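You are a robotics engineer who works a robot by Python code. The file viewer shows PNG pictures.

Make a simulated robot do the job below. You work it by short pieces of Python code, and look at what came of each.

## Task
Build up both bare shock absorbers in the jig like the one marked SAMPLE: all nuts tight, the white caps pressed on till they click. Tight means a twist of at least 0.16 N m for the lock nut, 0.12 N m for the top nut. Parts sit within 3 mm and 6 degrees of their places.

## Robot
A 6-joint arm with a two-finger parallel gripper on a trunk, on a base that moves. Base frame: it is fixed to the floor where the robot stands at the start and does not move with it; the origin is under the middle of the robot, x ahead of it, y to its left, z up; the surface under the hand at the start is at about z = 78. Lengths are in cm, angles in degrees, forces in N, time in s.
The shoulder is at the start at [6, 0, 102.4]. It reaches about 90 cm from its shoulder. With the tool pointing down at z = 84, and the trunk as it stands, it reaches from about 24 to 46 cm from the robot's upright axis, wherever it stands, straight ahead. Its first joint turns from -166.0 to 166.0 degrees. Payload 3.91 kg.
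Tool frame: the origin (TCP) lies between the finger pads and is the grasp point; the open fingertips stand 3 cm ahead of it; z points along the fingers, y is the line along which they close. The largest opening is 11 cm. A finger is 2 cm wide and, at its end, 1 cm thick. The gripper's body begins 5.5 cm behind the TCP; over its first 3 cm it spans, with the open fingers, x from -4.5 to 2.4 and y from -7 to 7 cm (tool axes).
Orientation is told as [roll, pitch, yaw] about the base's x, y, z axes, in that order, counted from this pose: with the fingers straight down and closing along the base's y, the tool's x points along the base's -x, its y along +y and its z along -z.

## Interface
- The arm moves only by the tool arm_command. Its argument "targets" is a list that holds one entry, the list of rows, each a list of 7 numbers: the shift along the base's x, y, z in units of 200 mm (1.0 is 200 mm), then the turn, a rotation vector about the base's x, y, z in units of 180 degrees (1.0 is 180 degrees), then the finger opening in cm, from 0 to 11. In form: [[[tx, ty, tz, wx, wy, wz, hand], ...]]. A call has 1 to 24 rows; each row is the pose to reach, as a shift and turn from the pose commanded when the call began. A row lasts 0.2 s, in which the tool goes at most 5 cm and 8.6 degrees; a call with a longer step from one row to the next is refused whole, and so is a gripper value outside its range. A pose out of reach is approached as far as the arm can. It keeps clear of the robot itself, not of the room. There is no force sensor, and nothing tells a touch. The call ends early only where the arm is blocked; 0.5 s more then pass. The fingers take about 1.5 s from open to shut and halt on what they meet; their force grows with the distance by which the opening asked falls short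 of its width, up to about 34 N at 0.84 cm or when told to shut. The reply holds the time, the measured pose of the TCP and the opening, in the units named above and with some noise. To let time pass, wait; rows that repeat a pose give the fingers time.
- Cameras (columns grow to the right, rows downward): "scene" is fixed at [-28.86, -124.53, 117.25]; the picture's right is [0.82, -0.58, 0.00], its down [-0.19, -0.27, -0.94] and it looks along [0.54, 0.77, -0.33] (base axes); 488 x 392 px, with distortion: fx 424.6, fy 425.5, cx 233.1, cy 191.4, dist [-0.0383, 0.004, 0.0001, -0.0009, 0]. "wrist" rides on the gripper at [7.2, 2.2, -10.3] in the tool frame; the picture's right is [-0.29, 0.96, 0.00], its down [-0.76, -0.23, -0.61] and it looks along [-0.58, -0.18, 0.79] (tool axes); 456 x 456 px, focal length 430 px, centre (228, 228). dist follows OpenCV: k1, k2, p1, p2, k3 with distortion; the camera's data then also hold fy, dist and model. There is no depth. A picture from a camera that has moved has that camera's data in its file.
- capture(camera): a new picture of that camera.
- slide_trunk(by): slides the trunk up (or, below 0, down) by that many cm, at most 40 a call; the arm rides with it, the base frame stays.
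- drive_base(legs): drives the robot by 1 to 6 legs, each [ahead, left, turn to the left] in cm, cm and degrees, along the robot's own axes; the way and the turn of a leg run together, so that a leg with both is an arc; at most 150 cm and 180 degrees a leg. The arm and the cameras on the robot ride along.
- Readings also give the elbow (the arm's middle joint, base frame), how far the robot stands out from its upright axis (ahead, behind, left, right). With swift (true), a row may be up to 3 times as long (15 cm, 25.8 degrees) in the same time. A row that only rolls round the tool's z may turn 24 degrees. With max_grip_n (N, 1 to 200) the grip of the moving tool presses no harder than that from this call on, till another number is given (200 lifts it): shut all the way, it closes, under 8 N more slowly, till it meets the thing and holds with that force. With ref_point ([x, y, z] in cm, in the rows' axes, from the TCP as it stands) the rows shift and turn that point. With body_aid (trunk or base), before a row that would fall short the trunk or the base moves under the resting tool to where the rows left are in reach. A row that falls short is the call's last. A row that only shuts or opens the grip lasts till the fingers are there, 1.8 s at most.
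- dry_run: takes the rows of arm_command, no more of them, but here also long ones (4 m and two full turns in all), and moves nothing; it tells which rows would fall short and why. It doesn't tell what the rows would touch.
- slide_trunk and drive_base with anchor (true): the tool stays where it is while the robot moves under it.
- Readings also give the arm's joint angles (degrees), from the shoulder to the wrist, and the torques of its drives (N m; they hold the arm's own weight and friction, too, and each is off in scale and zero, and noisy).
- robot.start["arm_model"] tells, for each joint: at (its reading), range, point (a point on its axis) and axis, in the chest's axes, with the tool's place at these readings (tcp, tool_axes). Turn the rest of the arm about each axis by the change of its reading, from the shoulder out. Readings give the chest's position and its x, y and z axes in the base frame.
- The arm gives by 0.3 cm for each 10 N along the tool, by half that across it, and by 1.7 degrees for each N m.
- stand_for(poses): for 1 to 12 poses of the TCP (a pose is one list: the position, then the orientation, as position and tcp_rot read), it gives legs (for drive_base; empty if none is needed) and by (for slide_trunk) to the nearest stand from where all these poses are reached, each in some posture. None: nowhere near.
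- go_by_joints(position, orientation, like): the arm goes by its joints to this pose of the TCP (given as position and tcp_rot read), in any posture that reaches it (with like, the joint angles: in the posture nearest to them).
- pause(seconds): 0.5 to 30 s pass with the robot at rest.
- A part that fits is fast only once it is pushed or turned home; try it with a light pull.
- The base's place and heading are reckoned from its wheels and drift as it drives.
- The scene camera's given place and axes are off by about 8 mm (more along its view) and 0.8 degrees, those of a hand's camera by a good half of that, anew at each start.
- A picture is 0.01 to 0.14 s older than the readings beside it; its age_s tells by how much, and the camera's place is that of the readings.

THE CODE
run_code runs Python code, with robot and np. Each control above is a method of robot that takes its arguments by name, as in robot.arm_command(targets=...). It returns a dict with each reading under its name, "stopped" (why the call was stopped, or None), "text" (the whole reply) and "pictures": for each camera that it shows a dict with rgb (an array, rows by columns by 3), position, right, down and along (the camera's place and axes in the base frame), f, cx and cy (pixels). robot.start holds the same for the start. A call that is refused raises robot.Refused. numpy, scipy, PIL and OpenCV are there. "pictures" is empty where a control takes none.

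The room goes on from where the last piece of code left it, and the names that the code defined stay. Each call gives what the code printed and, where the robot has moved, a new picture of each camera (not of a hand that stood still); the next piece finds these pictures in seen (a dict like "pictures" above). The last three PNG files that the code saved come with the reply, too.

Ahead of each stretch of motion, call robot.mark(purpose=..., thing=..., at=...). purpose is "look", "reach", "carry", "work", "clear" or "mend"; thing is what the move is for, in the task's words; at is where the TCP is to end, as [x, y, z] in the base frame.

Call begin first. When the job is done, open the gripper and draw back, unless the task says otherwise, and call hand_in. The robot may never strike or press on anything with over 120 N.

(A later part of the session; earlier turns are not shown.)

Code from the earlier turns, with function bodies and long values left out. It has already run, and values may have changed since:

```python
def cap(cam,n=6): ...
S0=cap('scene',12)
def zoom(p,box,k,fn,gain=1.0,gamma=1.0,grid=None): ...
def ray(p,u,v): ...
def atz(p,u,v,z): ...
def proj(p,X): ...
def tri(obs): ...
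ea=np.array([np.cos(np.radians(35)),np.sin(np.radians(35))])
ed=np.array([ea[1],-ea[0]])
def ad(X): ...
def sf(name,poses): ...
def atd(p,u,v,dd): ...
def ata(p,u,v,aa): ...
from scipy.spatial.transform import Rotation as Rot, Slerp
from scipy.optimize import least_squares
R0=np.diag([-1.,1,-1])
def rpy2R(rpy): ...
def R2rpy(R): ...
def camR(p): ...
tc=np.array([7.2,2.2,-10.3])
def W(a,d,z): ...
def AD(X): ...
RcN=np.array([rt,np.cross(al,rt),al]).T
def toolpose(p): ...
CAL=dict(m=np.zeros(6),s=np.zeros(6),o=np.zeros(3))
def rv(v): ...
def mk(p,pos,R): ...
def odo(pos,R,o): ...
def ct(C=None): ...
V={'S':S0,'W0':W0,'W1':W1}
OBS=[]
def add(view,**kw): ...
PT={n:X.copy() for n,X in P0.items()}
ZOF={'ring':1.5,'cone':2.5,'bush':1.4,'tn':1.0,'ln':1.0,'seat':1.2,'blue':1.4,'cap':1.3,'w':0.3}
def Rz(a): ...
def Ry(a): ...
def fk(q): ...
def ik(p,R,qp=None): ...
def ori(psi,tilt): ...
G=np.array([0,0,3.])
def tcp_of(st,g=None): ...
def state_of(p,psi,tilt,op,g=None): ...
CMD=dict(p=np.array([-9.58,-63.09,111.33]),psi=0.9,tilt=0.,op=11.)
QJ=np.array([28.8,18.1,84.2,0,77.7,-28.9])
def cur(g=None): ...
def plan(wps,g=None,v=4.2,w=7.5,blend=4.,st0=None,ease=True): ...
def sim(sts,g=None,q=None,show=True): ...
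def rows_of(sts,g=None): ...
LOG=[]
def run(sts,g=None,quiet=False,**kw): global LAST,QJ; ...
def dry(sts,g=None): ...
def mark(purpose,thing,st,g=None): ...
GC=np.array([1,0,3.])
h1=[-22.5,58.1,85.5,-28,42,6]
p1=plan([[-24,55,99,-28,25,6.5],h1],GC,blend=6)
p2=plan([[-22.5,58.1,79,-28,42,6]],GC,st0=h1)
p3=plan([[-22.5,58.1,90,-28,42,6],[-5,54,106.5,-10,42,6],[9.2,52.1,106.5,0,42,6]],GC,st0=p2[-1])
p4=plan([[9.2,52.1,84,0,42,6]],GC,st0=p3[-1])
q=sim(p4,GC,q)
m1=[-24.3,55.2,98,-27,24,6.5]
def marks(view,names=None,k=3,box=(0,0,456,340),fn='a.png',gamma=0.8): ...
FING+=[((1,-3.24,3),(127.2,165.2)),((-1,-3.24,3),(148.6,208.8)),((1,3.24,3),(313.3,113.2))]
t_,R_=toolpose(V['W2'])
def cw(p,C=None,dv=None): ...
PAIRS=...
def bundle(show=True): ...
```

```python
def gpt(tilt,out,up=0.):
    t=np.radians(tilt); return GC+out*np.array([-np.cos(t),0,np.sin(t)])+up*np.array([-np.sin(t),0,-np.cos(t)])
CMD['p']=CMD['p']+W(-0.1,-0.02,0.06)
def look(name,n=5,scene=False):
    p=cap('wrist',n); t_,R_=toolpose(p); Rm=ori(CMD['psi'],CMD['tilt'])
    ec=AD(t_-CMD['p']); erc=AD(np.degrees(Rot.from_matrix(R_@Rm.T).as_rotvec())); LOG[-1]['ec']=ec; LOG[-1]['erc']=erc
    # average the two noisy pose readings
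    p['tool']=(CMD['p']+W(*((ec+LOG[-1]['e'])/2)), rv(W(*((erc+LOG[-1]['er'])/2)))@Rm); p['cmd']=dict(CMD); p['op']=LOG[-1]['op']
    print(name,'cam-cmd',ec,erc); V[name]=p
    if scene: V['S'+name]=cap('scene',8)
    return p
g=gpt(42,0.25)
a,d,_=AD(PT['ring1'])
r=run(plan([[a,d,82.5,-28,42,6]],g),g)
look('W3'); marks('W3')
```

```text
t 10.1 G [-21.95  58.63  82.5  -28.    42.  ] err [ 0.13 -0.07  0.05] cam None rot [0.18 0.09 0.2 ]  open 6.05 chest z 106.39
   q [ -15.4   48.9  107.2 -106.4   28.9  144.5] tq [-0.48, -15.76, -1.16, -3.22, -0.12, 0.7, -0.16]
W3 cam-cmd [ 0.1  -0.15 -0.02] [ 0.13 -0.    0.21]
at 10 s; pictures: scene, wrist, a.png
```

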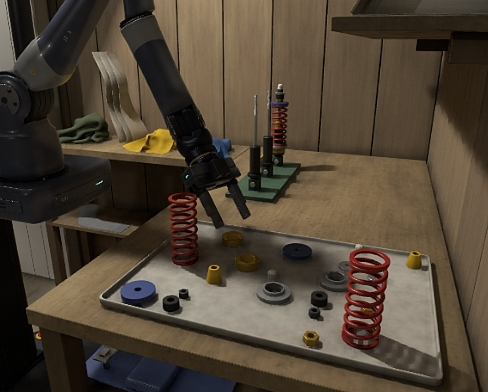

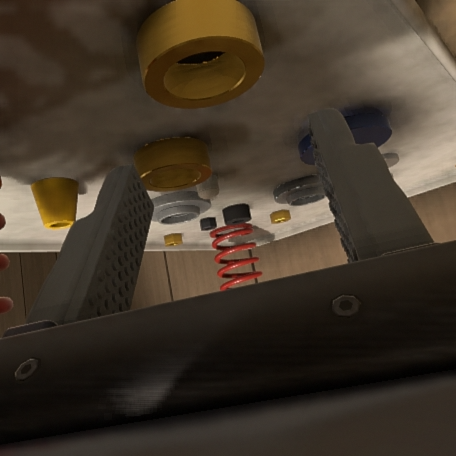

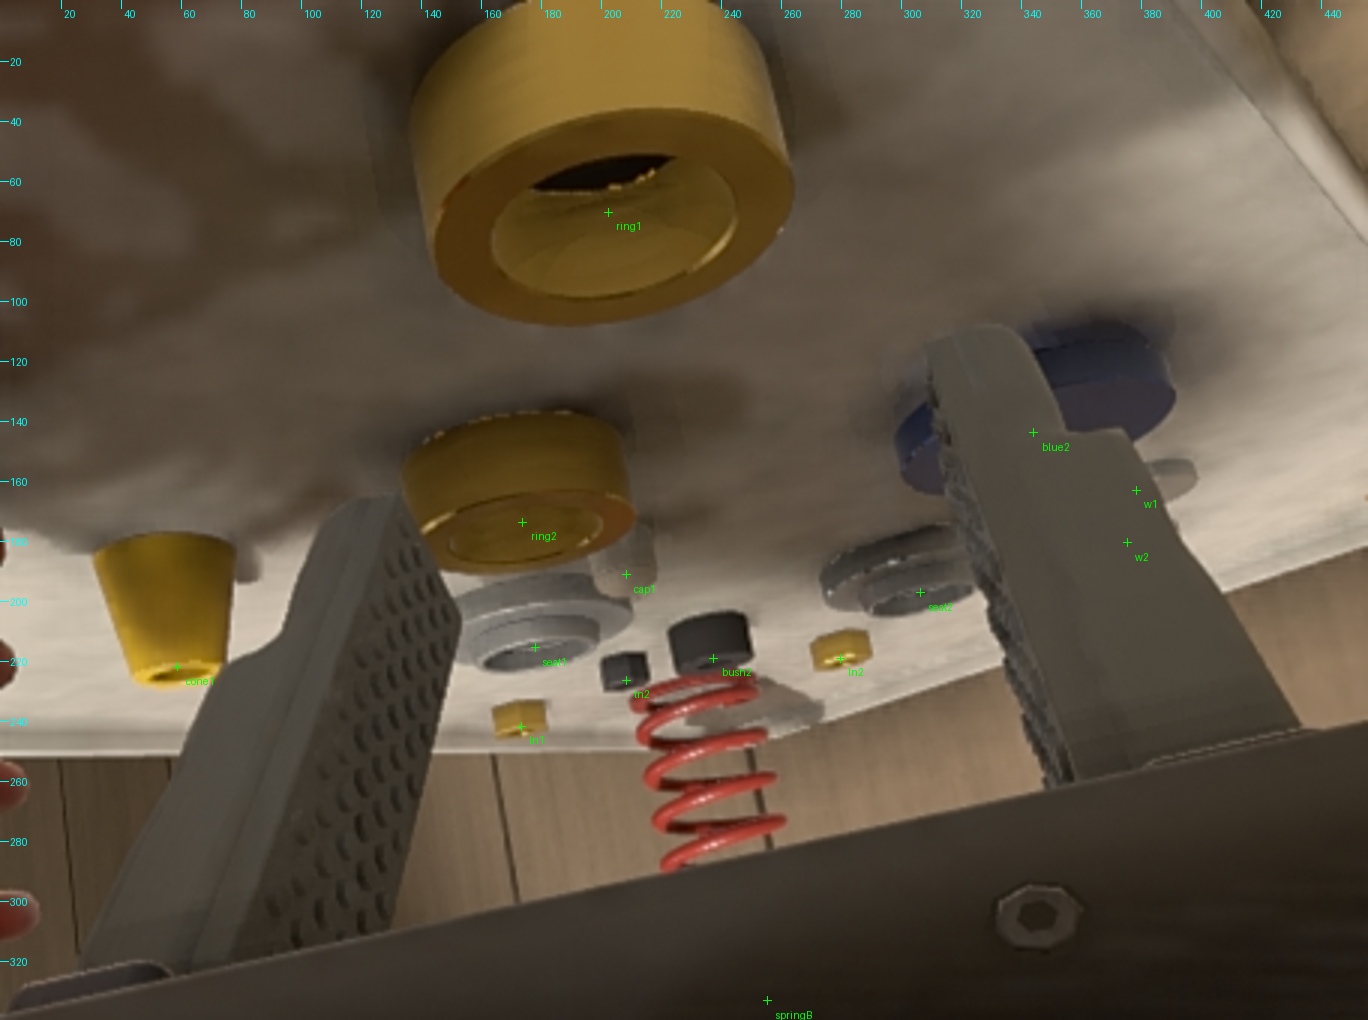

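```python
from scipy.ndimage import map_coordinates, gaussian_filter
from PIL import ImageDraw
def circ(c,r,th,ax=None):
    if ax is None: e1,e2=np.array([1.,0,0]),np.array([0,1.,0])
    else:
        ax=ax/np.linalg.norm(ax); e1=np.array([1.,0,0])-ax*ax[0]; e1/=np.linalg.norm(e1); e2=np.cross(ax,e1)
    return np.asarray(c)+r*(np.outer(np.cos(th),e1)+np.outer(np.sin(th),e2))
def edge_at(img,uv,nrm,wd):
    s_=np.arange(-wd-1,wd+1.01,.25); tng=np.stack([-nrm[:,1],nrm[:,0]],1); prof=0
    for o in (-1,0,1):
        Pq=uv[:,None,:]+s_[None,:,None]*nrm[:,None,:]+o*tng[:,None,:]
        prof=prof+np.stack([map_coordinates(img[...,c],[Pq[...,1],Pq[...,0]],order=1,mode='nearest') for c in range(3)],-1)/3
    gr=np.linalg.norm(prof[:,4:]-prof[:,:-4],axis=-1); ss=s_[2:-2]
    i=np.clip((gr*np.exp(-.25*(ss/wd)**2)).argmax(1),1,len(ss)-2); k=np.arange(len(i))
    a,b,c=gr[k,i-1],gr[k,i],gr[k,i+1]; off=np.clip(.5*(a-c)/np.minimum(a-2*b+c,-1e-6),-1,1)
    return ss[i]+.25*off,b
def prep(p): return gaussian_filter(255*(np.clip(p['rgb'],0,255)/255.)**0.6,(.6,.6,0))
def fitpart(p,c0,circles,free='xy',freer=(),freez=(),wds=(5,3,2,1.5),fn='b.png',cam=None,k=None,mask=None,tilt=False,quiet=False):
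    # circles: (r,dz,from,to): arc in degrees from the direction toward the camera
    cam=cam or cw(p); img=prep(p); c0=np.array(c0,float); dcam=cam['position']-c0; a0=np.arctan2(dcam[1],dcam[0])
    fi=['xyz'.index(ch) for ch in free]; nf=len(fi)
    def un(x):
        c=c0.copy(); c[fi]+=x[:nf]; rs=[cc[0] for cc in circles]; zs=[cc[1] for cc in circles]
        for j,i in enumerate(freer): rs[i]+=x[nf+j]
        for j,i in enumerate(freez): zs[i]+=x[nf+len(freer)+j]
        ax=np.array([x[-2],x[-1],1.]) if tilt else np.array([0,0,1.]); ax=ax/np.linalg.norm(ax)
        return c,rs,zs,ax
    ths=[a0+np.radians(np.linspace(cc[2],cc[3],max(8,int((cc[3]-cc[2])/6)))) for cc in circles]
    def pts(x,dt=0):
        c,rs,zs,ax=un(x); return np.vstack([proj(cam,circ(c+ax*z,r_,th+dt,ax)) for r_,z,th in zip(rs,zs,ths)])
    x=np.zeros(nf+len(freer)+len(freez)+2*tilt)
    for wd in wds:
        uv=pts(x); t=pts(x,.01)-uv; t/=np.linalg.norm(t,axis=1)[:,None]; nr=np.stack([t[:,1],-t[:,0]],1)
        off,sg=edge_at(img,uv,nr,wd); tg=uv+off[:,None]*nr
        ok=(uv>2).all(1)&(uv[:,0]<img.shape[1]-3)&(uv[:,1]<img.shape[0]-3)&(sg>1.5)
        if mask is not None: ok&=mask(uv)
        wt=np.sqrt(np.minimum(sg,12)/12)*ok
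        x=least_squares(lambda x:np.r_[wt*((pts(x)-tg)*nr).sum(1),x*.2],x,loss='cauchy',f_scale=.5).x
    c,rs,zs,ax=un(x); uv=pts(x); res=((uv-tg)*nr).sum(1)[ok]
    if not quiet: print('fit',AD(c),'r',np.round(rs,3),'dz',np.round(zs,3),'tilt(a,d)',np.degrees(AD(ax)[:2]) if tilt else '','med res',np.median(np.abs(res)).round(2),'n',ok.sum(),'px',proj(cam,c)[0])
    if fn:
        lo=np.maximum(uv.min(0)-15,0).astype(int); hi=np.minimum(uv.max(0)+15,img.shape[1::-1]).astype(int); kk=k or int(max(3,min(14,900/(hi-lo).max())))
        im=zoom(p,(*lo,*hi),kk,None,gamma=.6,grid=10); d=ImageDraw.Draw(im)
        for (u,v),(u2,v2),o in zip(uv,tg,ok):
            X,Y=(u-lo[0]+.5)*kk,(v-lo[1]+.5)*kk; d.ellipse([X-1.5,Y-1.5,X+1.5,Y+1.5],fill=(0,255,0) if o else (255,0,255))
        im.save(fn)
    return c,rs,zs,proj(cam,c)[0]
c,rs,zs,px=fitpart(V['W3'],PT['ring1']+[0,0,.08],[(1.9,0,0,360),(1.28,0,0,360),(1.9,-1.45,-80,80),(1.28,-1.45,150,210)],freer=(0,1,2,3),freez=(),wds=(6,4,2,1.5))
px1=px
c,rs,zs,px=fitpart(V['W3'],PT['ring2']+[0,0,.08],[(1.9,0,0,360),(1.28,0,0,360),(1.9,-1.45,-70,70)],freer=(0,1),freez=(2,),fn='c.png')
px2=px
c,rs,zs,px3=fitpart(V['W2'],PT['ring2'],[(1.9,0,0,360),(1.28,0,0,360),(1.9,-1.45,-70,70)],freer=(0,1),freez=(2,),fn='a.png')
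```

```text
fit [-22.1   58.88  79.72] r [2.23 1.49 2.27 1.32] dz [ 0.    0.   -1.45 -1.45] tilt(a,d)  med res 0.23 n 147 px [204.16  76.52]
fit [-30.21  64.99  79.72] r [2.03 2.03 1.9 ] dz [ 0.    0.   -1.61] tilt(a,d)  med res 0.54 n 143 px [176.4  176.04]
fit [-30.18  64.82  79.64] r [2.15 1.47 1.9 ] dz [ 0.    0.   -2.02] tilt(a,d)  med res 0.3 n 143 px [224.25  50.05]
at 10 s; pictures: b.png, c.png, a.png
```

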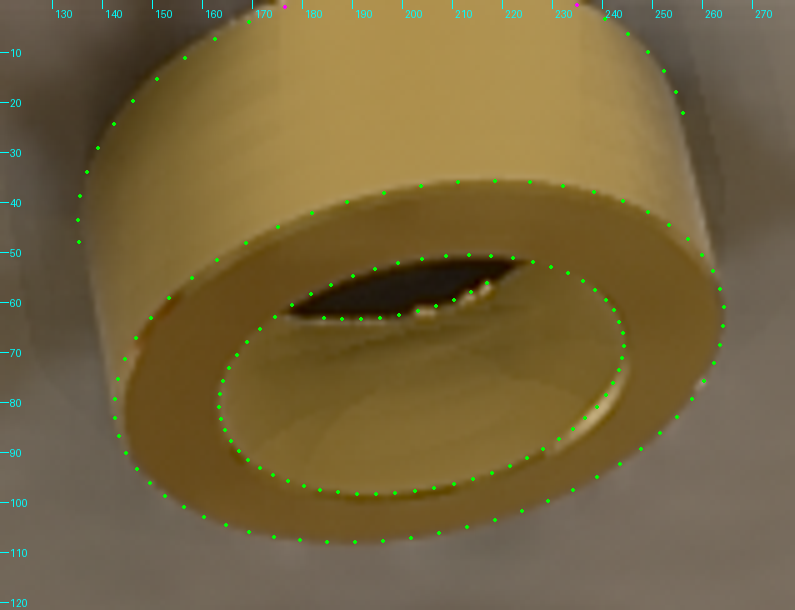

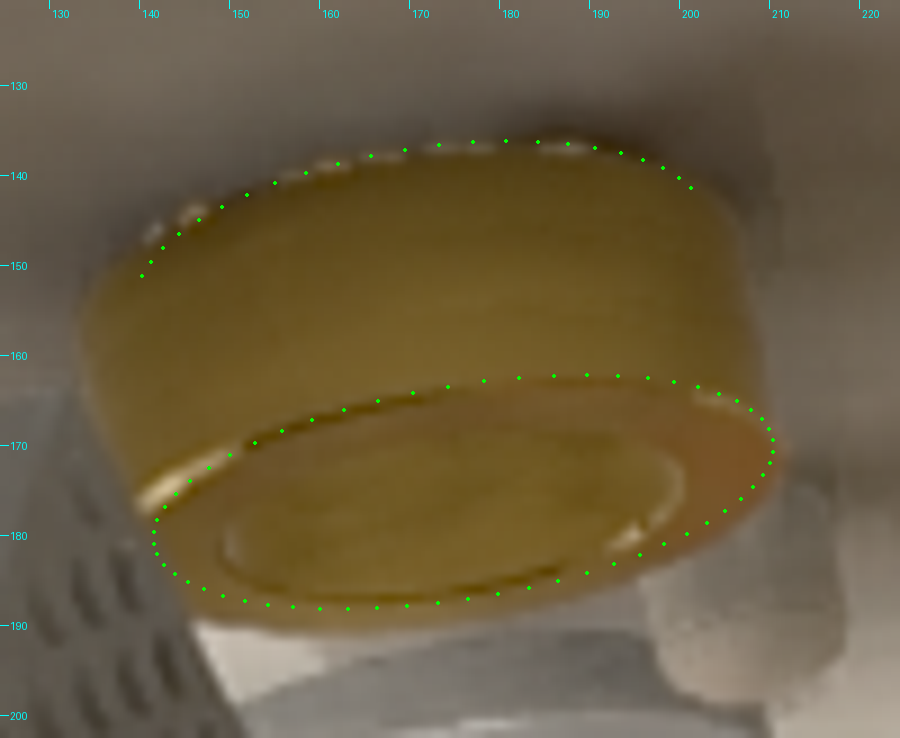

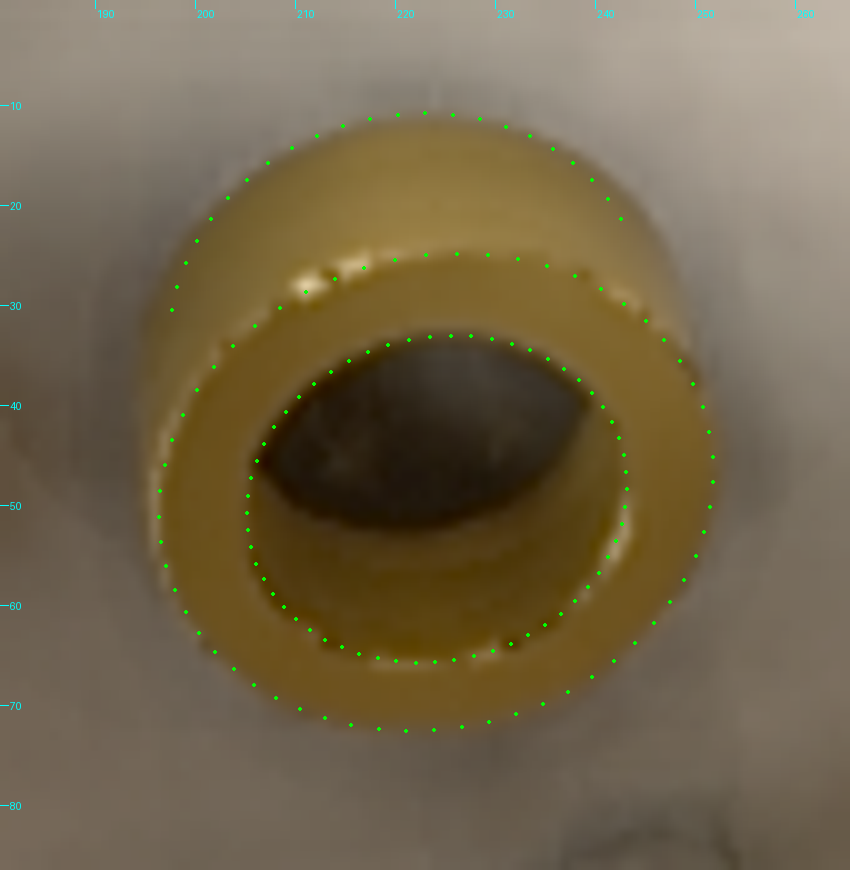

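```python
RING=[(2.18,0,0,360),(1.46,0,0,360),(2.18,-1.55,-70,70)]
for v,n in [('W3','ring1'),('W3','ring2'),('W2','ring2'),('S','ring1'),('S','ring2')]:
    c,rs,zs,px=fitpart(V[v],PT[n]+(W(-.1,.2,.08) if v=='W3' else 0),RING,freer=(0,1),freez=(2,),fn='b.png' if (v,n)==('W3','ring2') else None,wds=(4,2,1.5) if v!='S' else (1.5,1)); add(v,**{n:px})
add('W3',cone1=(58.5,224),seat1=(178.5,217.7),seat2=(306,198),ln1=(173,243),ln2=(280.3,219.7))
FING+=[((1,-3.01,3),(132.5,163.8)),((-1,-3.01,3),(153.3,207))]
ZOF['ring']=1.55
bundle(['ring1','ring2','seat2','cone2','tipN','tipM'])
c,rs,zs,px=fitpart(V['W3'],PT['ring1'],RING+[(1.46,-1.55,155,205)],freer=(0,1),freez=(2,3),fn='a.png')
```

```text
fit [-22.1   58.88  79.72] r [2.23 1.49 2.18] dz [ 0.    0.   -1.61] tilt(a,d)  med res 0.22 n 133 px [204.22  76.54]
fit [-30.55  65.2   79.72] r [2.17 1.56 2.18] dz [ 0.    0.   -1.62] tilt(a,d)  med res 0.24 n 143 px [175.18 178.49]
fit [-30.18  64.82  79.64] r [2.15 1.47 2.18] dz [ 0.    0.   -1.56] tilt(a,d)  med res 0.22 n 143 px [224.25  50.05]
fit [-22.03  58.68  79.64] r [2.13 1.36 2.18] dz [ 0.    0.   -1.53] tilt(a,d)  med res 0.24 n 143 px [231.89 235.39]
fit [-30.12  64.71  79.64] r [2.16 1.42 2.18] dz [ 0.    0.   -1.55] tilt(a,d)  med res 0.19 n 143 px [246.57 258.43]
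cost 25.4 {'m': array([-0.17, -0.02,  0.07, -0.1 ,  0.32,  0.08]), 's': array([ 0.24,  0.52, -0.52,  0.04, -0.63, -0.07]), 'o': array([-0.03, -0.64,  0.76])} sd m [0.04 0.06 0.05 0.16 0.2  0.13]
cone2 [-19.1   93.25  80.86] [0.23 0.23 0.09]
ring1 [-21.92  58.65  79.88] [0.06 0.11 0.09]
ring2 [-30.08  64.74  79.88] [0.07 0.12 0.09]
seat2 [-30.28  80.65  79.65] [0.11 0.17 0.1 ]
tipM [ 21.15  52.91 104.23] [0.39 0.57 0.21]
tipN [  8.96  52.96 104.23] [0.43 0.63 0.21]
dv {'W1': array([ 0.06, -0.  ,  0.03,  0.06, -0.05, -0.02]), 'W2': array([-0.05,  0.01,  0.01, -0.01,  0.04, -0.01]), 'W3': array([-0.01, -0.  , -0.03,  0.01, -0.03,  0.  ])}
[('F', (1, -5.5, 3), [-1.3, -0.4]), ('F', (-1, -5.5, 3), [0.5, 1.9]), ('F', (1, 5.5, 3), [-0.3, -1.2]), ('F', (-1, 5.5, 3), [-0.4, 1.1]), ('F', (-1, -3.24, 3), [1.2, 0.7]), ('F', (1, 3.24, 3), [-1.6, -0.8]), ('F', (1, -3.01, 3), [0.6, -1.1]), ('F', (-1, -3.01, 3), [2.2, 1.0])]
fit [-21.92  58.65  79.88] r [2.19 1.46 2.18 1.46] dz [ 0.    0.   -1.51 -1.53] tilt(a,d)  med res 0.23 n 141 px [204.22  76.55]
at 10 s; pictures: b.png, a.png
```

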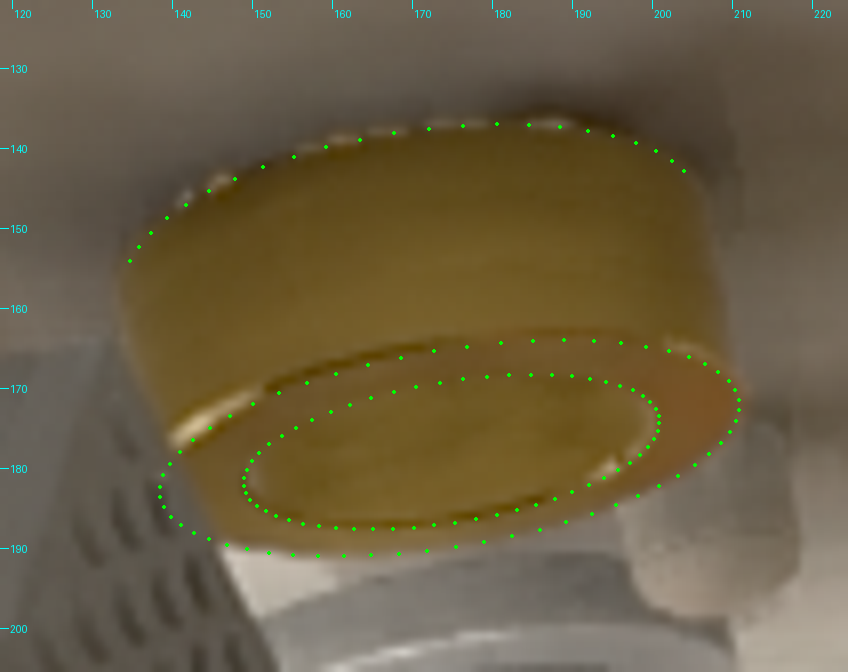

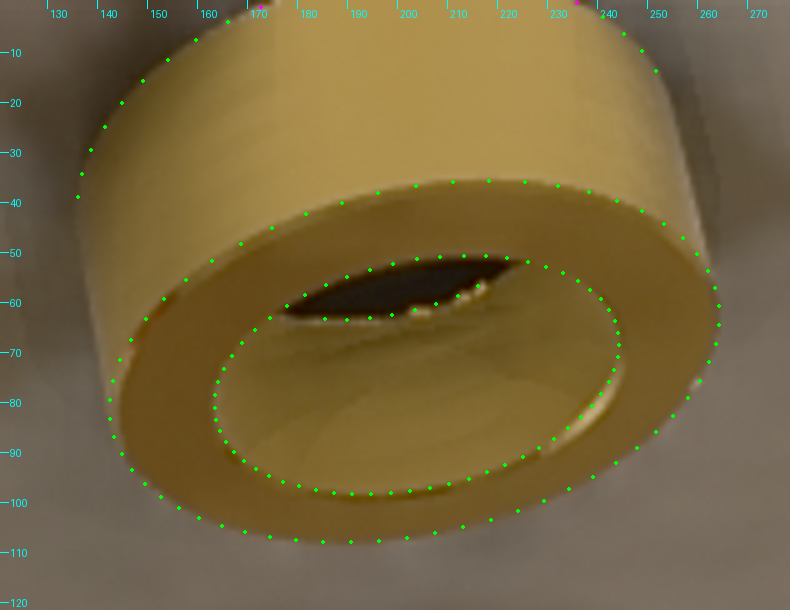

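```python
def grip(op,g=None,**kw):
    st=cur(g); st[5]=op; return run([st],g,**kw)
r=run(plan([[-22.0,58.74,78.62,-28,42,6]],g,v=2.5),g)
r=grip(0,g,max_grip_n=22)
look('W4')
def inhand(p,X_tool): t,R=p['tool']; return t+R@X_tool
c,rs,zs,px=fitpart(V['W4'],PT['ring1'],[(2.18,0,-60,60),(2.18,0,120,240),(1.46,0,0,360),(2.18,-1.55,-60,60)],free='xyz',fn='a.png')
t_,R_=V['W4']['tool']; print('in tool',R_.T@(c-t_),'g',g)
```

```text
t 11.2 G [-22.    58.74  78.62 -28.    42.  ] err [ 0.1   0.11 -0.15] cam None rot [0.18 0.09 0.2 ]  open 6.05 chest z 106.49
   q [ -15.1   55.5  105.4 -114.5   30.5  153.5] tq [-1.1, -17.06, -1.11, -3.1, -0.14, 0.87, -0.14]
t 12.5 G [-22.    58.74  78.62 -28.    42.  ] err [ 0.07  0.13 -0.11] cam None rot [0.09 0.05 0.  ]  open 4.26 chest z 106.49
   q [ -15.1   55.5  105.4 -114.6   30.6  153.7] tq [-0.41, -16.86, -1.5, -3.33, -0.05, 0.79, -0.18]
W4 cam-cmd [-0.01 -0.06  0.08] [-0.01 -0.07  0.22]
fit [-21.98  58.72  79.88] r [2.18 2.18 1.46 2.18] dz [ 0.    0.    0.   -1.55] tilt(a,d)  med res 0.46 n 120 px [223.57 177.2 ]
in tool [-0.01 -0.04  2.18] g [0.81 0.   3.17]
at 13 s; pictures: scene, wrist, a.png
```

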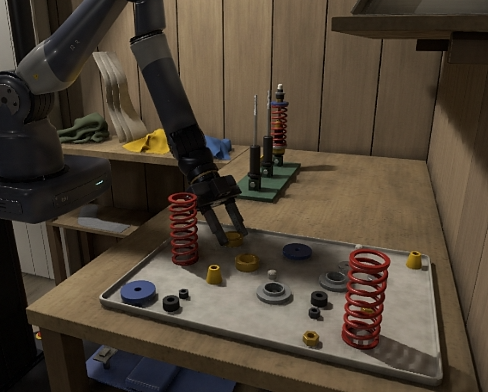

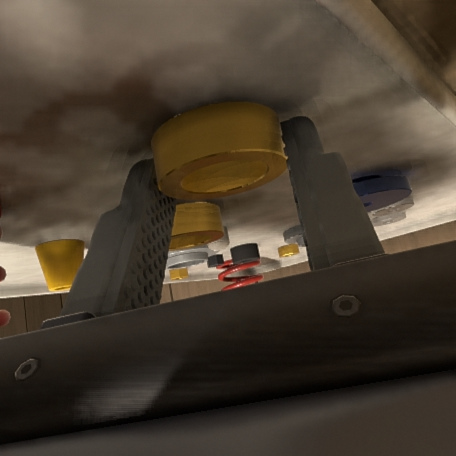

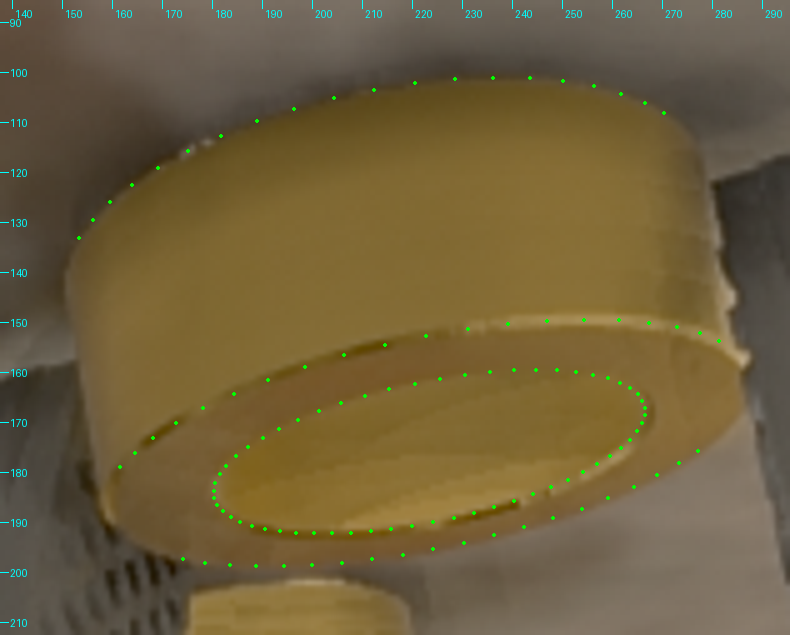

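```python
g=np.array([0,0,2.18]); s0=cur(g)
mark('carry','gold ring onto the first shock absorber',[9,53,85.3,0,42,0],g)
pp=plan([[s0[0],s0[1],91,-28,42,0],[-4,54.5,107.6,-10,42,0],[8.96,52.96,107.6,0,42,0]],g,blend=5); sim(pp,g)
r=run(pp,g)
look('W5',scene=True); marks('W5',['tipN','tipM','bodyN'])
zoom(V['SW5'],(190,40,310,200),7,'b.png',gamma=.7,grid=10)
```

```text
13 rows; q end [-50.  27.  86. -45.  47.  76.] min [ -50.   19.   86. -111.   28.   76.] max [-15.  52. 108. -45.  47. 150.] min|J6| 28.0 reach 47.2 step 13.0
t 16.2 G [  8.96  52.96 107.6    0.    42.  ] err [0.24 0.2  0.09] cam None rot [-0.   -0.22 -0.2 ]  open 4.25 chest z 106.29
   q [-50.2  27.1  85.2 -44.7  48.1  76.1] tq [-0.48, -14.23, -1.19, -7.76, -0.44, -0.14, -0.2]
W5 cam-cmd [0.21 0.06 0.16] [-0.09 -0.36  0.06]
at 16 s; pictures: scene, wrist, a.png, b.png
```

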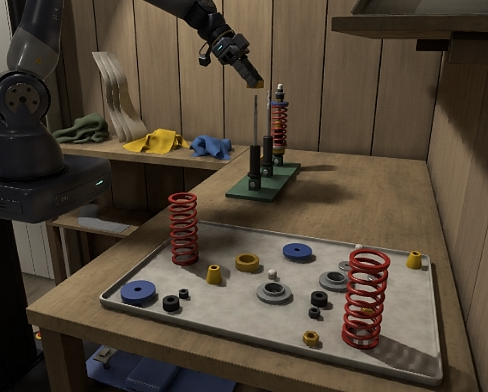

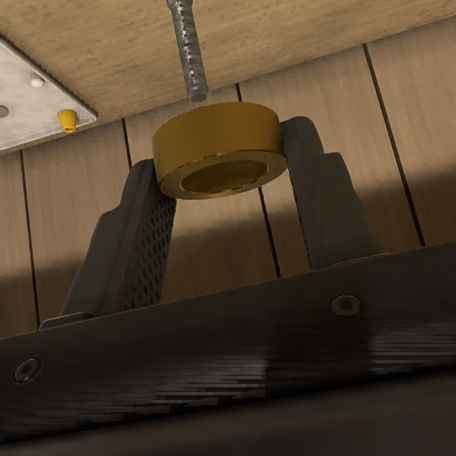

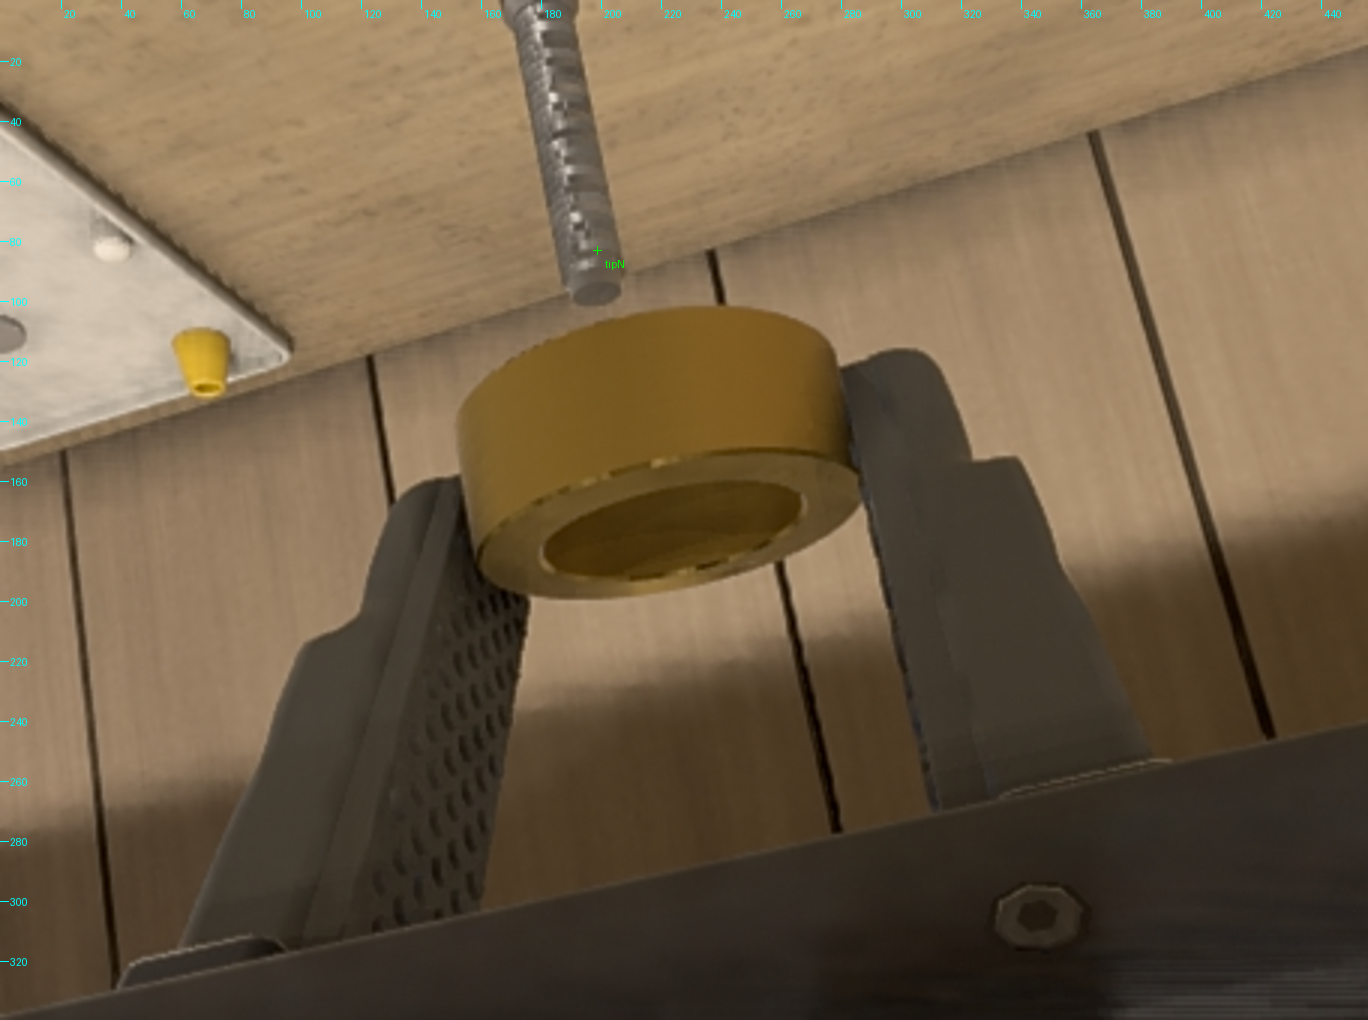

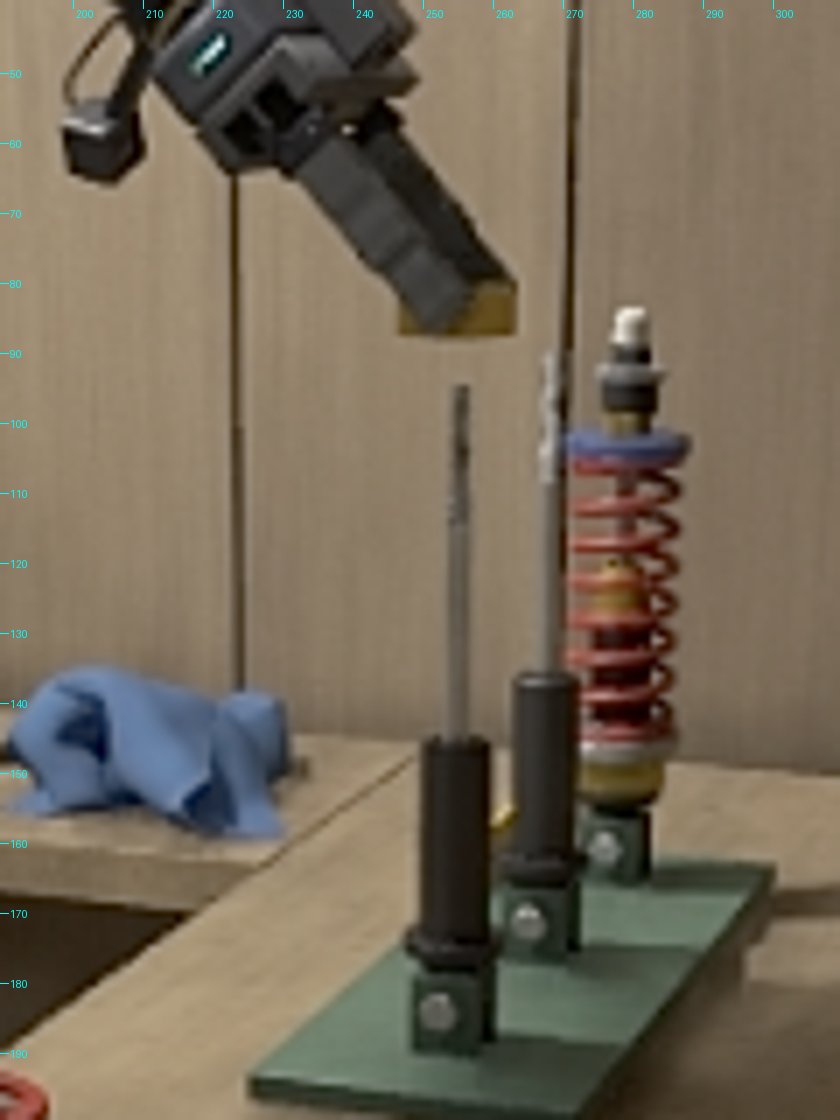

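```python
import inspect
HELD=[('W5',np.array([0,0,2.18]),(254.9,79.9))]
add('W5',tipN=(197.8,95.8),cone2=(68.5,128.8),cap2=(37.2,82.2))
add('S',tipN=(255.3,94.5),tipM=(268.2,89.9))
add('W4',ring1=px)
def bundle(show=True):
    names=sorted({o[1] for o in OBS}); vs=[k for k in V if k[0]=='W' and any(o[0]==k for o in OBS)]; n0=15+6*len(vs)
    x0=np.concatenate([CAL['m'],CAL['s'],CAL['o']]+[V[k].get('dv',np.zeros(6)) for k in vs]+[PT[n] for n in names])
    def un(x): return dict(m=x[:6],s=x[6:12],o=x[12:15]),{n:x[n0+3*i:n0+3+3*i] for i,n in enumerate(names)},{k:x[15+6*i:21+6*i] for i,k in enumerate(vs)}
    by={k:[o for o in OBS if o[0]==k] for k in V}; by={k:v for k,v in by.items() if v}
    def f(x,det=False):
        C,P,dv=un(x); r=[];D=[]
        for k,os_ in by.items():
            E=proj(cw(V[k],C,dv.get(k)),[P[o[1]] for o in os_])-[o[2] for o in os_]; r+=list(E.ravel()/(0.35 if k[0]=='S' else 0.6)); D+=[(k,o[1],e) for o,e in zip(os_,E)]
        cs=cw(S0,C)
        for k,X,uv in HELD:
            t,R=V[k]['tool']; e=proj(cs,t+dv.get(k,np.zeros(6))[:3]+R@X)[0]-uv; r+=list(e/.35); D.append(('H',k,e))
        E=proj(ct(C),[a for a,b in FING])-[b for a,b in FING]; r+=list(E.ravel()/1.5); D+=[('F',a[0],e/2) for a,e in zip(FING,E)]
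        for k in vs: r+=list(dv[k][:3]/.055)+list(dv[k][3:]/.09)
        r+=list(C['m'][:3]/.3)+list(C['m'][3:]/.35)+list(C['s'][:3]/.8)+list(C['s'][3:]/.6)+list(C['o']/[.7,.7,.8])
        for a,b in PAIRS:
            if a in P and b in P: r.append((P[a][2]-P[b][2])/.02)
        for a,b in [('tipM','bodyM'),('tipN','bodyN')]: r+=list((P[a]-P[b])[:2]/.03)
        r.append(((P['bodyM']-P['bodyN'])[:2]@ed)/.4); r.append(((P['bodyM']-P['bodyN'])[:2]@ea-12)/.5)
        for n in names:
            k=n[:-1]
            if k in ZOF: r.append((P[n][2]-ZOF[k]-(P['bush1'][2]-ZOF['bush']))/.25)
        return D if det else np.array(r)
    so=least_squares(f,x0,loss='soft_l1',f_scale=2.,x_scale=0.3,max_nfev=25); C,P,dv=un(so.x); CAL.update(C); PT.update(P)
    for k in vs: V[k]['dv']=dv[k]
    sd=np.sqrt(np.diag(np.linalg.pinv(so.jac.T@so.jac)))
    if show:
        print('cost',round(so.cost,1),CAL,'sd m',sd[:6])
        for i,n in enumerate(names):
            if show is True or n in show: print(n,AD(P[n]),sd[n0+3*i:n0+3+3*i])
        print('dv',{k:AD(dv[k]) for k in vs[-3:]})
        print([(v,n,e.round(1).tolist()) for v,n,e in f(so.x,True) if np.abs(e).max()>1.0])
bundle(['tipN','tipM','bodyN','cone2','cap2','seat2'])
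zoom(V['W5'],(150,0,240,110),9,'a.png',gamma=.7,grid=10)
```

```text
cost 28.9 {'m': array([-0.18,  0.03,  0.07, -0.07,  0.13,  0.19]), 's': array([ 0.13,  0.38, -0.4 , -0.02, -0.56, -0.18]), 'o': array([ 0.17, -0.72,  0.38])} sd m [0.04 0.05 0.06 0.13 0.16 0.11]
bodyN [ 8.74 53.43 91.23] [0.08 0.12 0.11]
cap2 [-16.72  83.28  79.47] [0.14 0.15 0.08]
cone2 [-19.15  93.48  80.81] [0.16 0.16 0.07]
seat2 [-30.4   80.73  79.61] [0.1  0.13 0.08]
tipM [ 20.87  53.37 104.39] [0.22 0.28 0.08]
tipN [  8.74  53.43 104.39] [0.07 0.11 0.08]
dv {'W3': array([-0.01,  0.01, -0.02]), 'W4': array([ 0.02,  0.  , -0.03]), 'W5': array([-0.02, -0.03,  0.  ])}
[('F', (-1, -5.5, 3), [0.4, 1.1]), ('F', (-1, -3.01, 3), [1.2, 0.7])]
at 16 s; pictures: a.png
```

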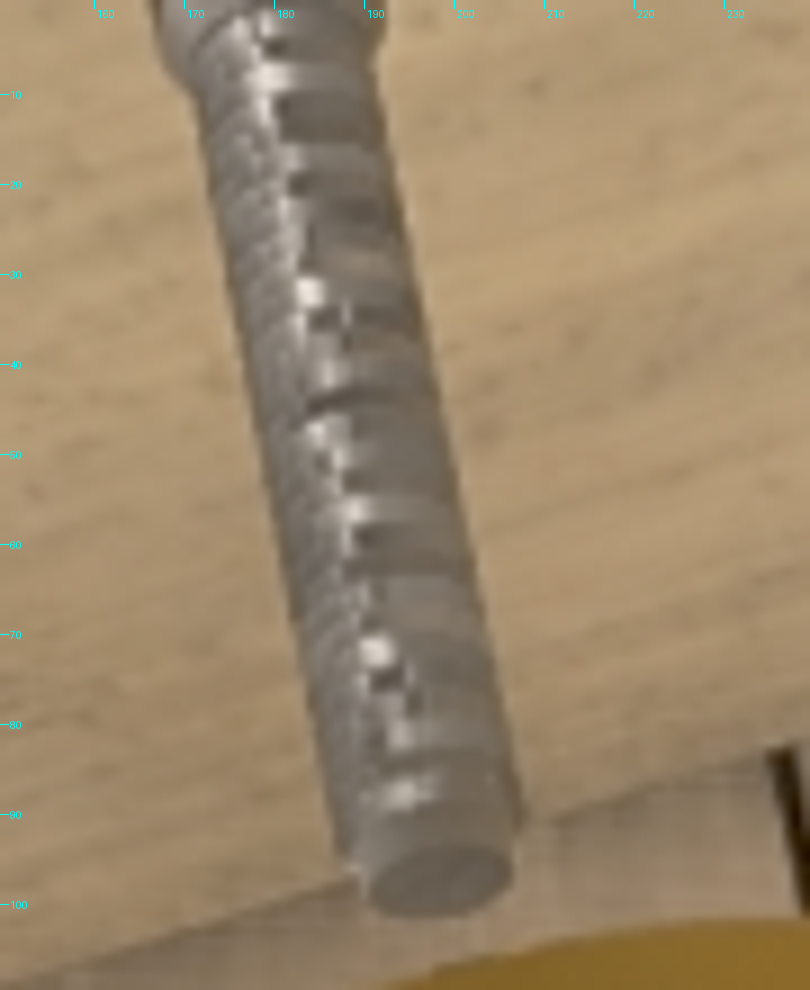

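```python
CMD['p']=CMD['p']+W(0.08,0.03,0.03)
pp=plan([[8.68,53.4,106.6,0,42,0],[8.68,53.4,93.8,0,42,0]],g,v=3,blend=.6); sim(pp,g)
r=run(pp,g)
look('W6',scene=True); marks('W6',['bodyN'])
zoom(V['SW6'],(190,70,310,200),8,'b.png',gamma=.7,grid=10)
```

```text
7 rows; q end [-49.  41.  93. -65.  35. 102.] min [-49.  28.  87. -65.  35.  77.] max [-49.  41.  93. -46.  46. 102.] min|J6| 35.0 reach 46.9 step 5.0
t 18.0 G [ 8.68 53.4  93.8   0.   42.  ] err [-0.11  0.03 -0.1 ] cam None rot [-0.   -0.22 -0.2 ]  open 4.25 chest z 106.29
   q [-49.3  40.6  93.4 -65.2  34.7 102.4] tq [-0.59, -16.15, -1.25, -6.68, -0.26, 0.32, -0.15]
W6 cam-cmd [-0.1  -0.02 -0.24] [-0.04 -0.33 -0.04]
at 18 s; pictures: scene, wrist, a.png, b.png
```

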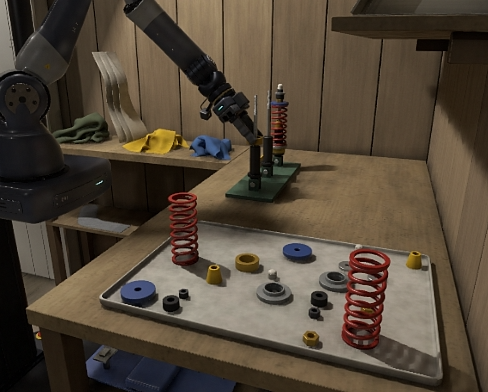

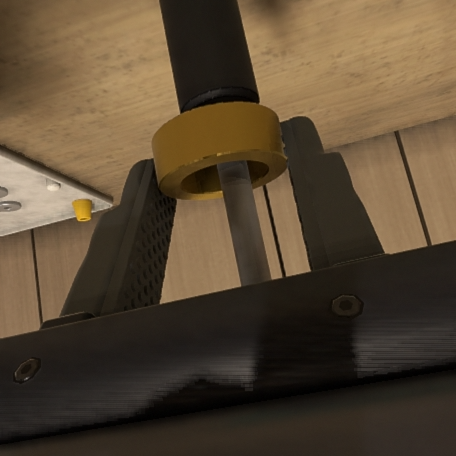

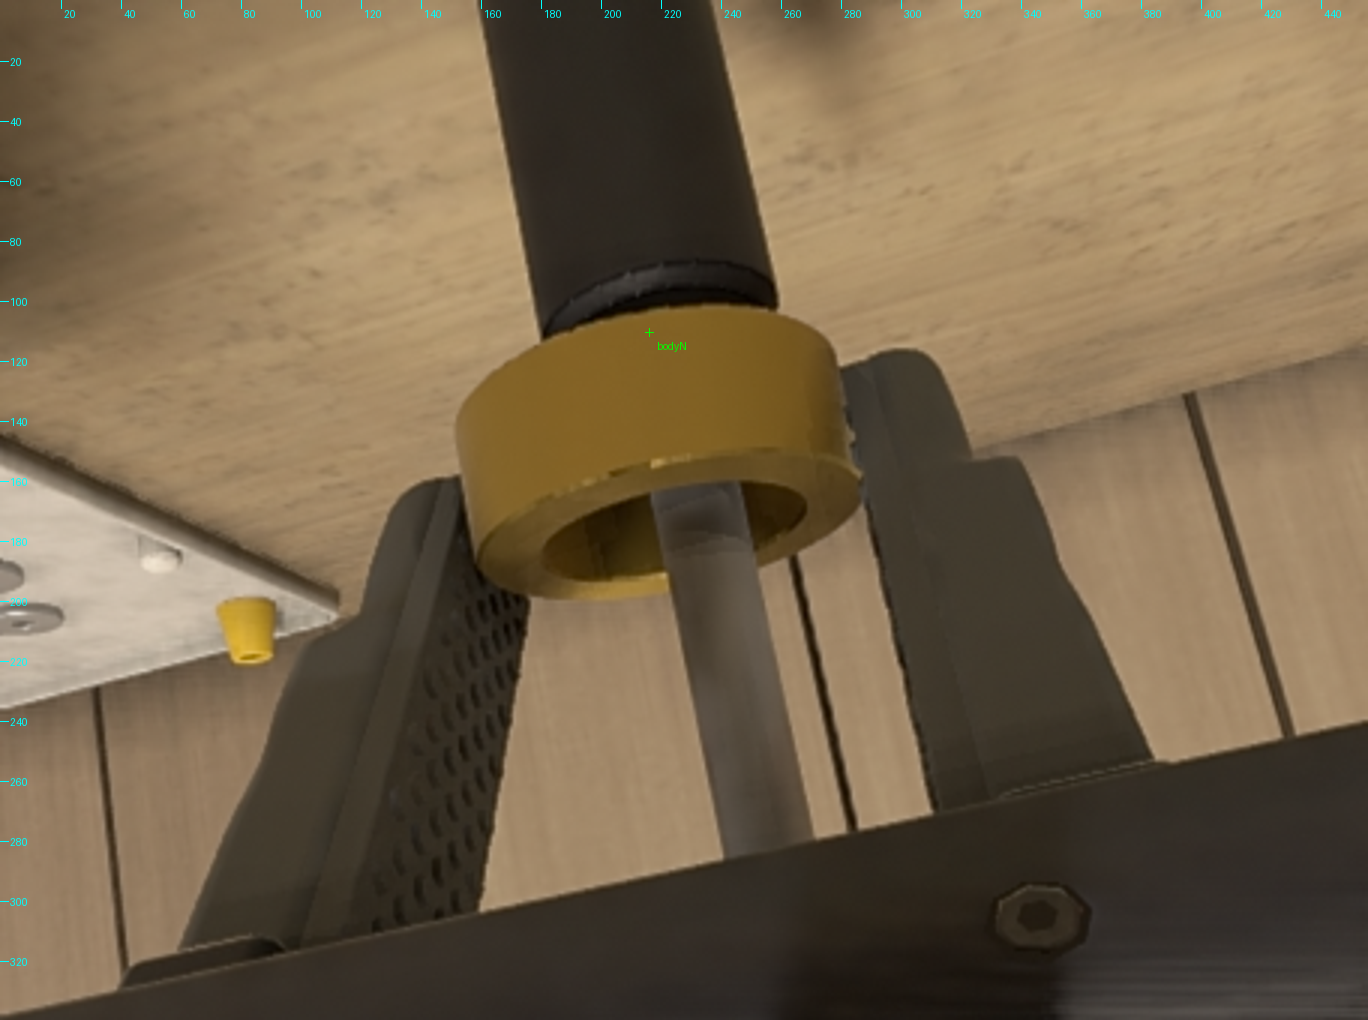

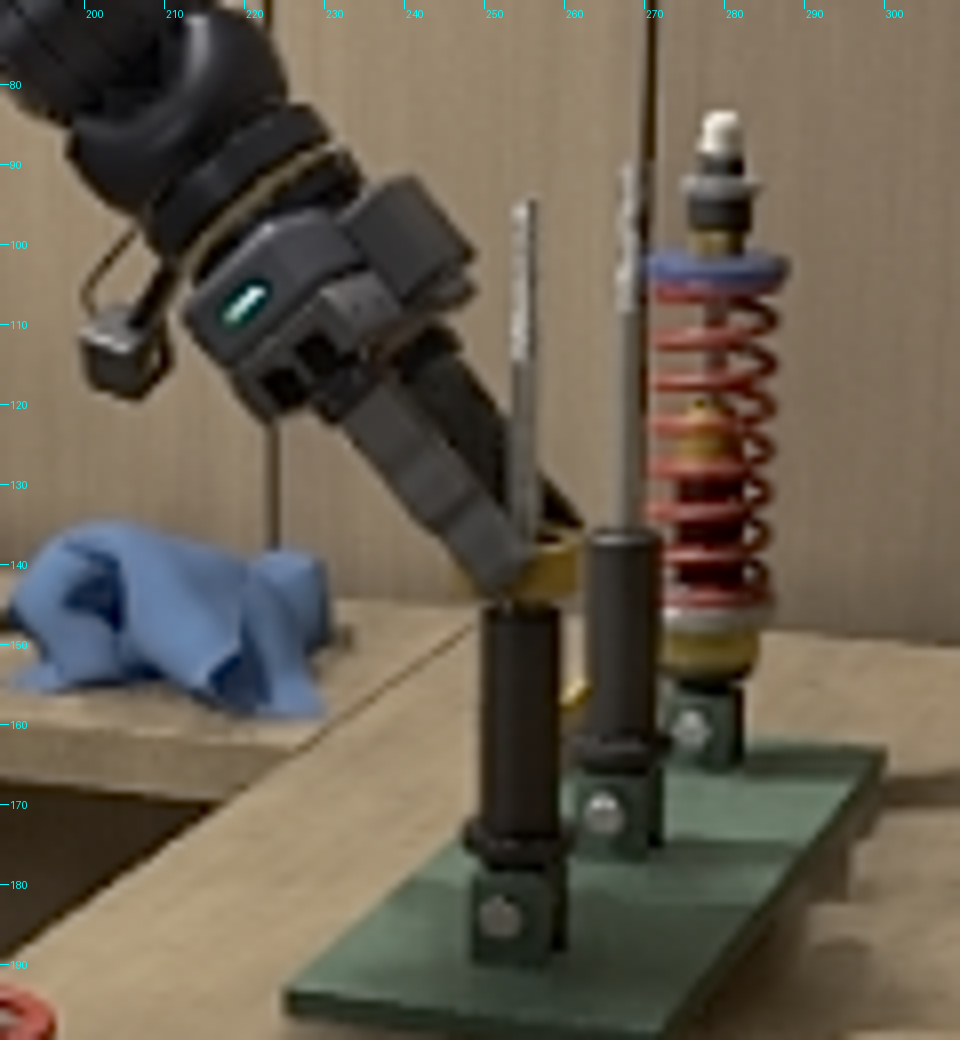

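```python
def fitcyl(p,c0,segs,freer=(),wds=(6,3,1.5),fn=None,cam=None,freed=False,quiet=False,sides=(-1,1),k=None):
    # vertical cylinder pieces (r,z0,z1); fits the offset across the view (and along it with freed)
    cam=cam or cw(p); img=prep(p); c0=np.array([c0[0],c0[1],0.]); v=c0-cam['position']; v[2]=0; v/=np.linalg.norm(v); n=np.array([-v[1],v[0],0])
    def pts(x,dz=0):
        c=c0+n*x[0]+(v*x[1] if freed else 0); out=[]
        w=c-cam['position']; w[2]=0; Dd=np.linalg.norm(w); w/=Dd; nn=np.array([-w[1],w[0],0])
        for i,(r_,z0,z1) in enumerate(segs):
            if i in freer: r_=r_+x[2+freer.index(i)]
            for sg in sides:
                b=c+sg*nn*r_*np.sqrt(1-(r_/Dd)**2)-w*r_*r_/Dd
                out.append(proj(cam,b+np.outer(np.linspace(z0,z1,16)+dz,[0,0,1])))
        return np.vstack(out)
    x=np.zeros(2+len(freer))
    for wd in wds:
        uv=pts(x); t=pts(x,.05)-uv; t/=np.linalg.norm(t,axis=1)[:,None]; nr=np.stack([t[:,1],-t[:,0]],1)
        off,sg=edge_at(img,uv,nr,wd); tg=uv+off[:,None]*nr; ok=(uv>2).all(1)&(uv[:,0]<img.shape[1]-3)&(uv[:,1]<img.shape[0]-3)&(sg>1.5); wt=np.sqrt(np.minimum(sg,12)/12)*ok
        x=least_squares(lambda x:np.r_[wt*((pts(x)-tg)*nr).sum(1),x*.2],x,loss='cauchy',f_scale=.5).x
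    c=c0+n*x[0]+(v*x[1] if freed else 0); uv=pts(x)
    if not quiet: print('cyl',AD(c)[:2],'normal',AD(n)[:2],'shift',x[:2],'r',[round(segs[i][0]+x[2+j],3) for j,i in enumerate(freer)],'res',np.median(np.abs(((uv-tg)*nr).sum(1)[ok])).round(2))
    if fn:
        lo=np.maximum(uv.min(0)-20,0).astype(int); hi=np.minimum(uv.max(0)+20,img.shape[1::-1]).astype(int); kk=k or int(max(3,min(14,900/(hi-lo).max())))
        im=zoom(p,(*lo,*hi),kk,None,gamma=.6,grid=10); d=ImageDraw.Draw(im)
        for (u,v_),o in zip(uv,ok):
            X,Y=(u-lo[0]+.5)*kk,(v_-lo[1]+.5)*kk; d.ellipse([X-1.5,Y-1.5,X+1.5,Y+1.5],fill=(0,255,0) if o else (255,0,255))
        im.save(fn)
    return c,n
p=V['W6']; t_,R_=p['tool']
cr,_,_,_=fitpart(p,t_+R_@g,[(2.2,0,-60,60),(2.2,0,120,240),(1.46,0,0,360),(2.2,-1.55,-60,60)],free='xyz',fn='a.png'); print(R_.T@(cr-t_))
cb,nb=fitcyl(p,PT['bodyN'],[(1.3,88,90.6),(.5,95,97)],freer=(0,1),wds=(12,6,3,1.5),fn='b.png')
sp=V['SW6']
cs,ns=fitcyl(sp,PT['bodyN'],[(1.3,85.5,90.5),(.5,95,98)],freer=(0,1),wds=(1.5,1),fn=None)
cs2,_=fitcyl(sp,cr,[(2.2,cr[2]-1.3,cr[2]-.3)],wds=(1.5,1),fn='c.png')
print('body-ring across wrist view',(cb-cr)@nb,'across scene view',(cs-cs2)@ns)
print(np.linalg.solve([AD(nb)[:2],AD(ns)[:2]],[(cb-cr)@nb,(cs-cs2)@ns]))
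```

```text
fit [ 8.56 53.35 93.68] r [2.2  2.2  1.46 2.2 ] dz [ 0.    0.    0.   -1.55] tilt(a,d)  med res 0.5 n 114 px [224.11 177.71]
[ 0.01 -0.01  2.11]
cyl [ 8.88 53.45] normal [0.99 0.15] shift [ 0.14 -0.  ] r [np.float64(1.382), np.float64(0.489)] res 0.29
cyl [ 8.73 53.41] normal [-0.31 -0.95] shift [ 0.02 -0.  ] r [np.float64(1.329), np.float64(0.543)] res 0.2
cyl [ 8.6  53.47] normal [-0.31 -0.95] shift [-0.12  0.  ] r [] res 0.38
body-ring across wrist view 0.332525217695576 across scene view 0.009495622624664173
[ 0.36 -0.12]
at 18 s; pictures: a.png, b.png, c.png
```

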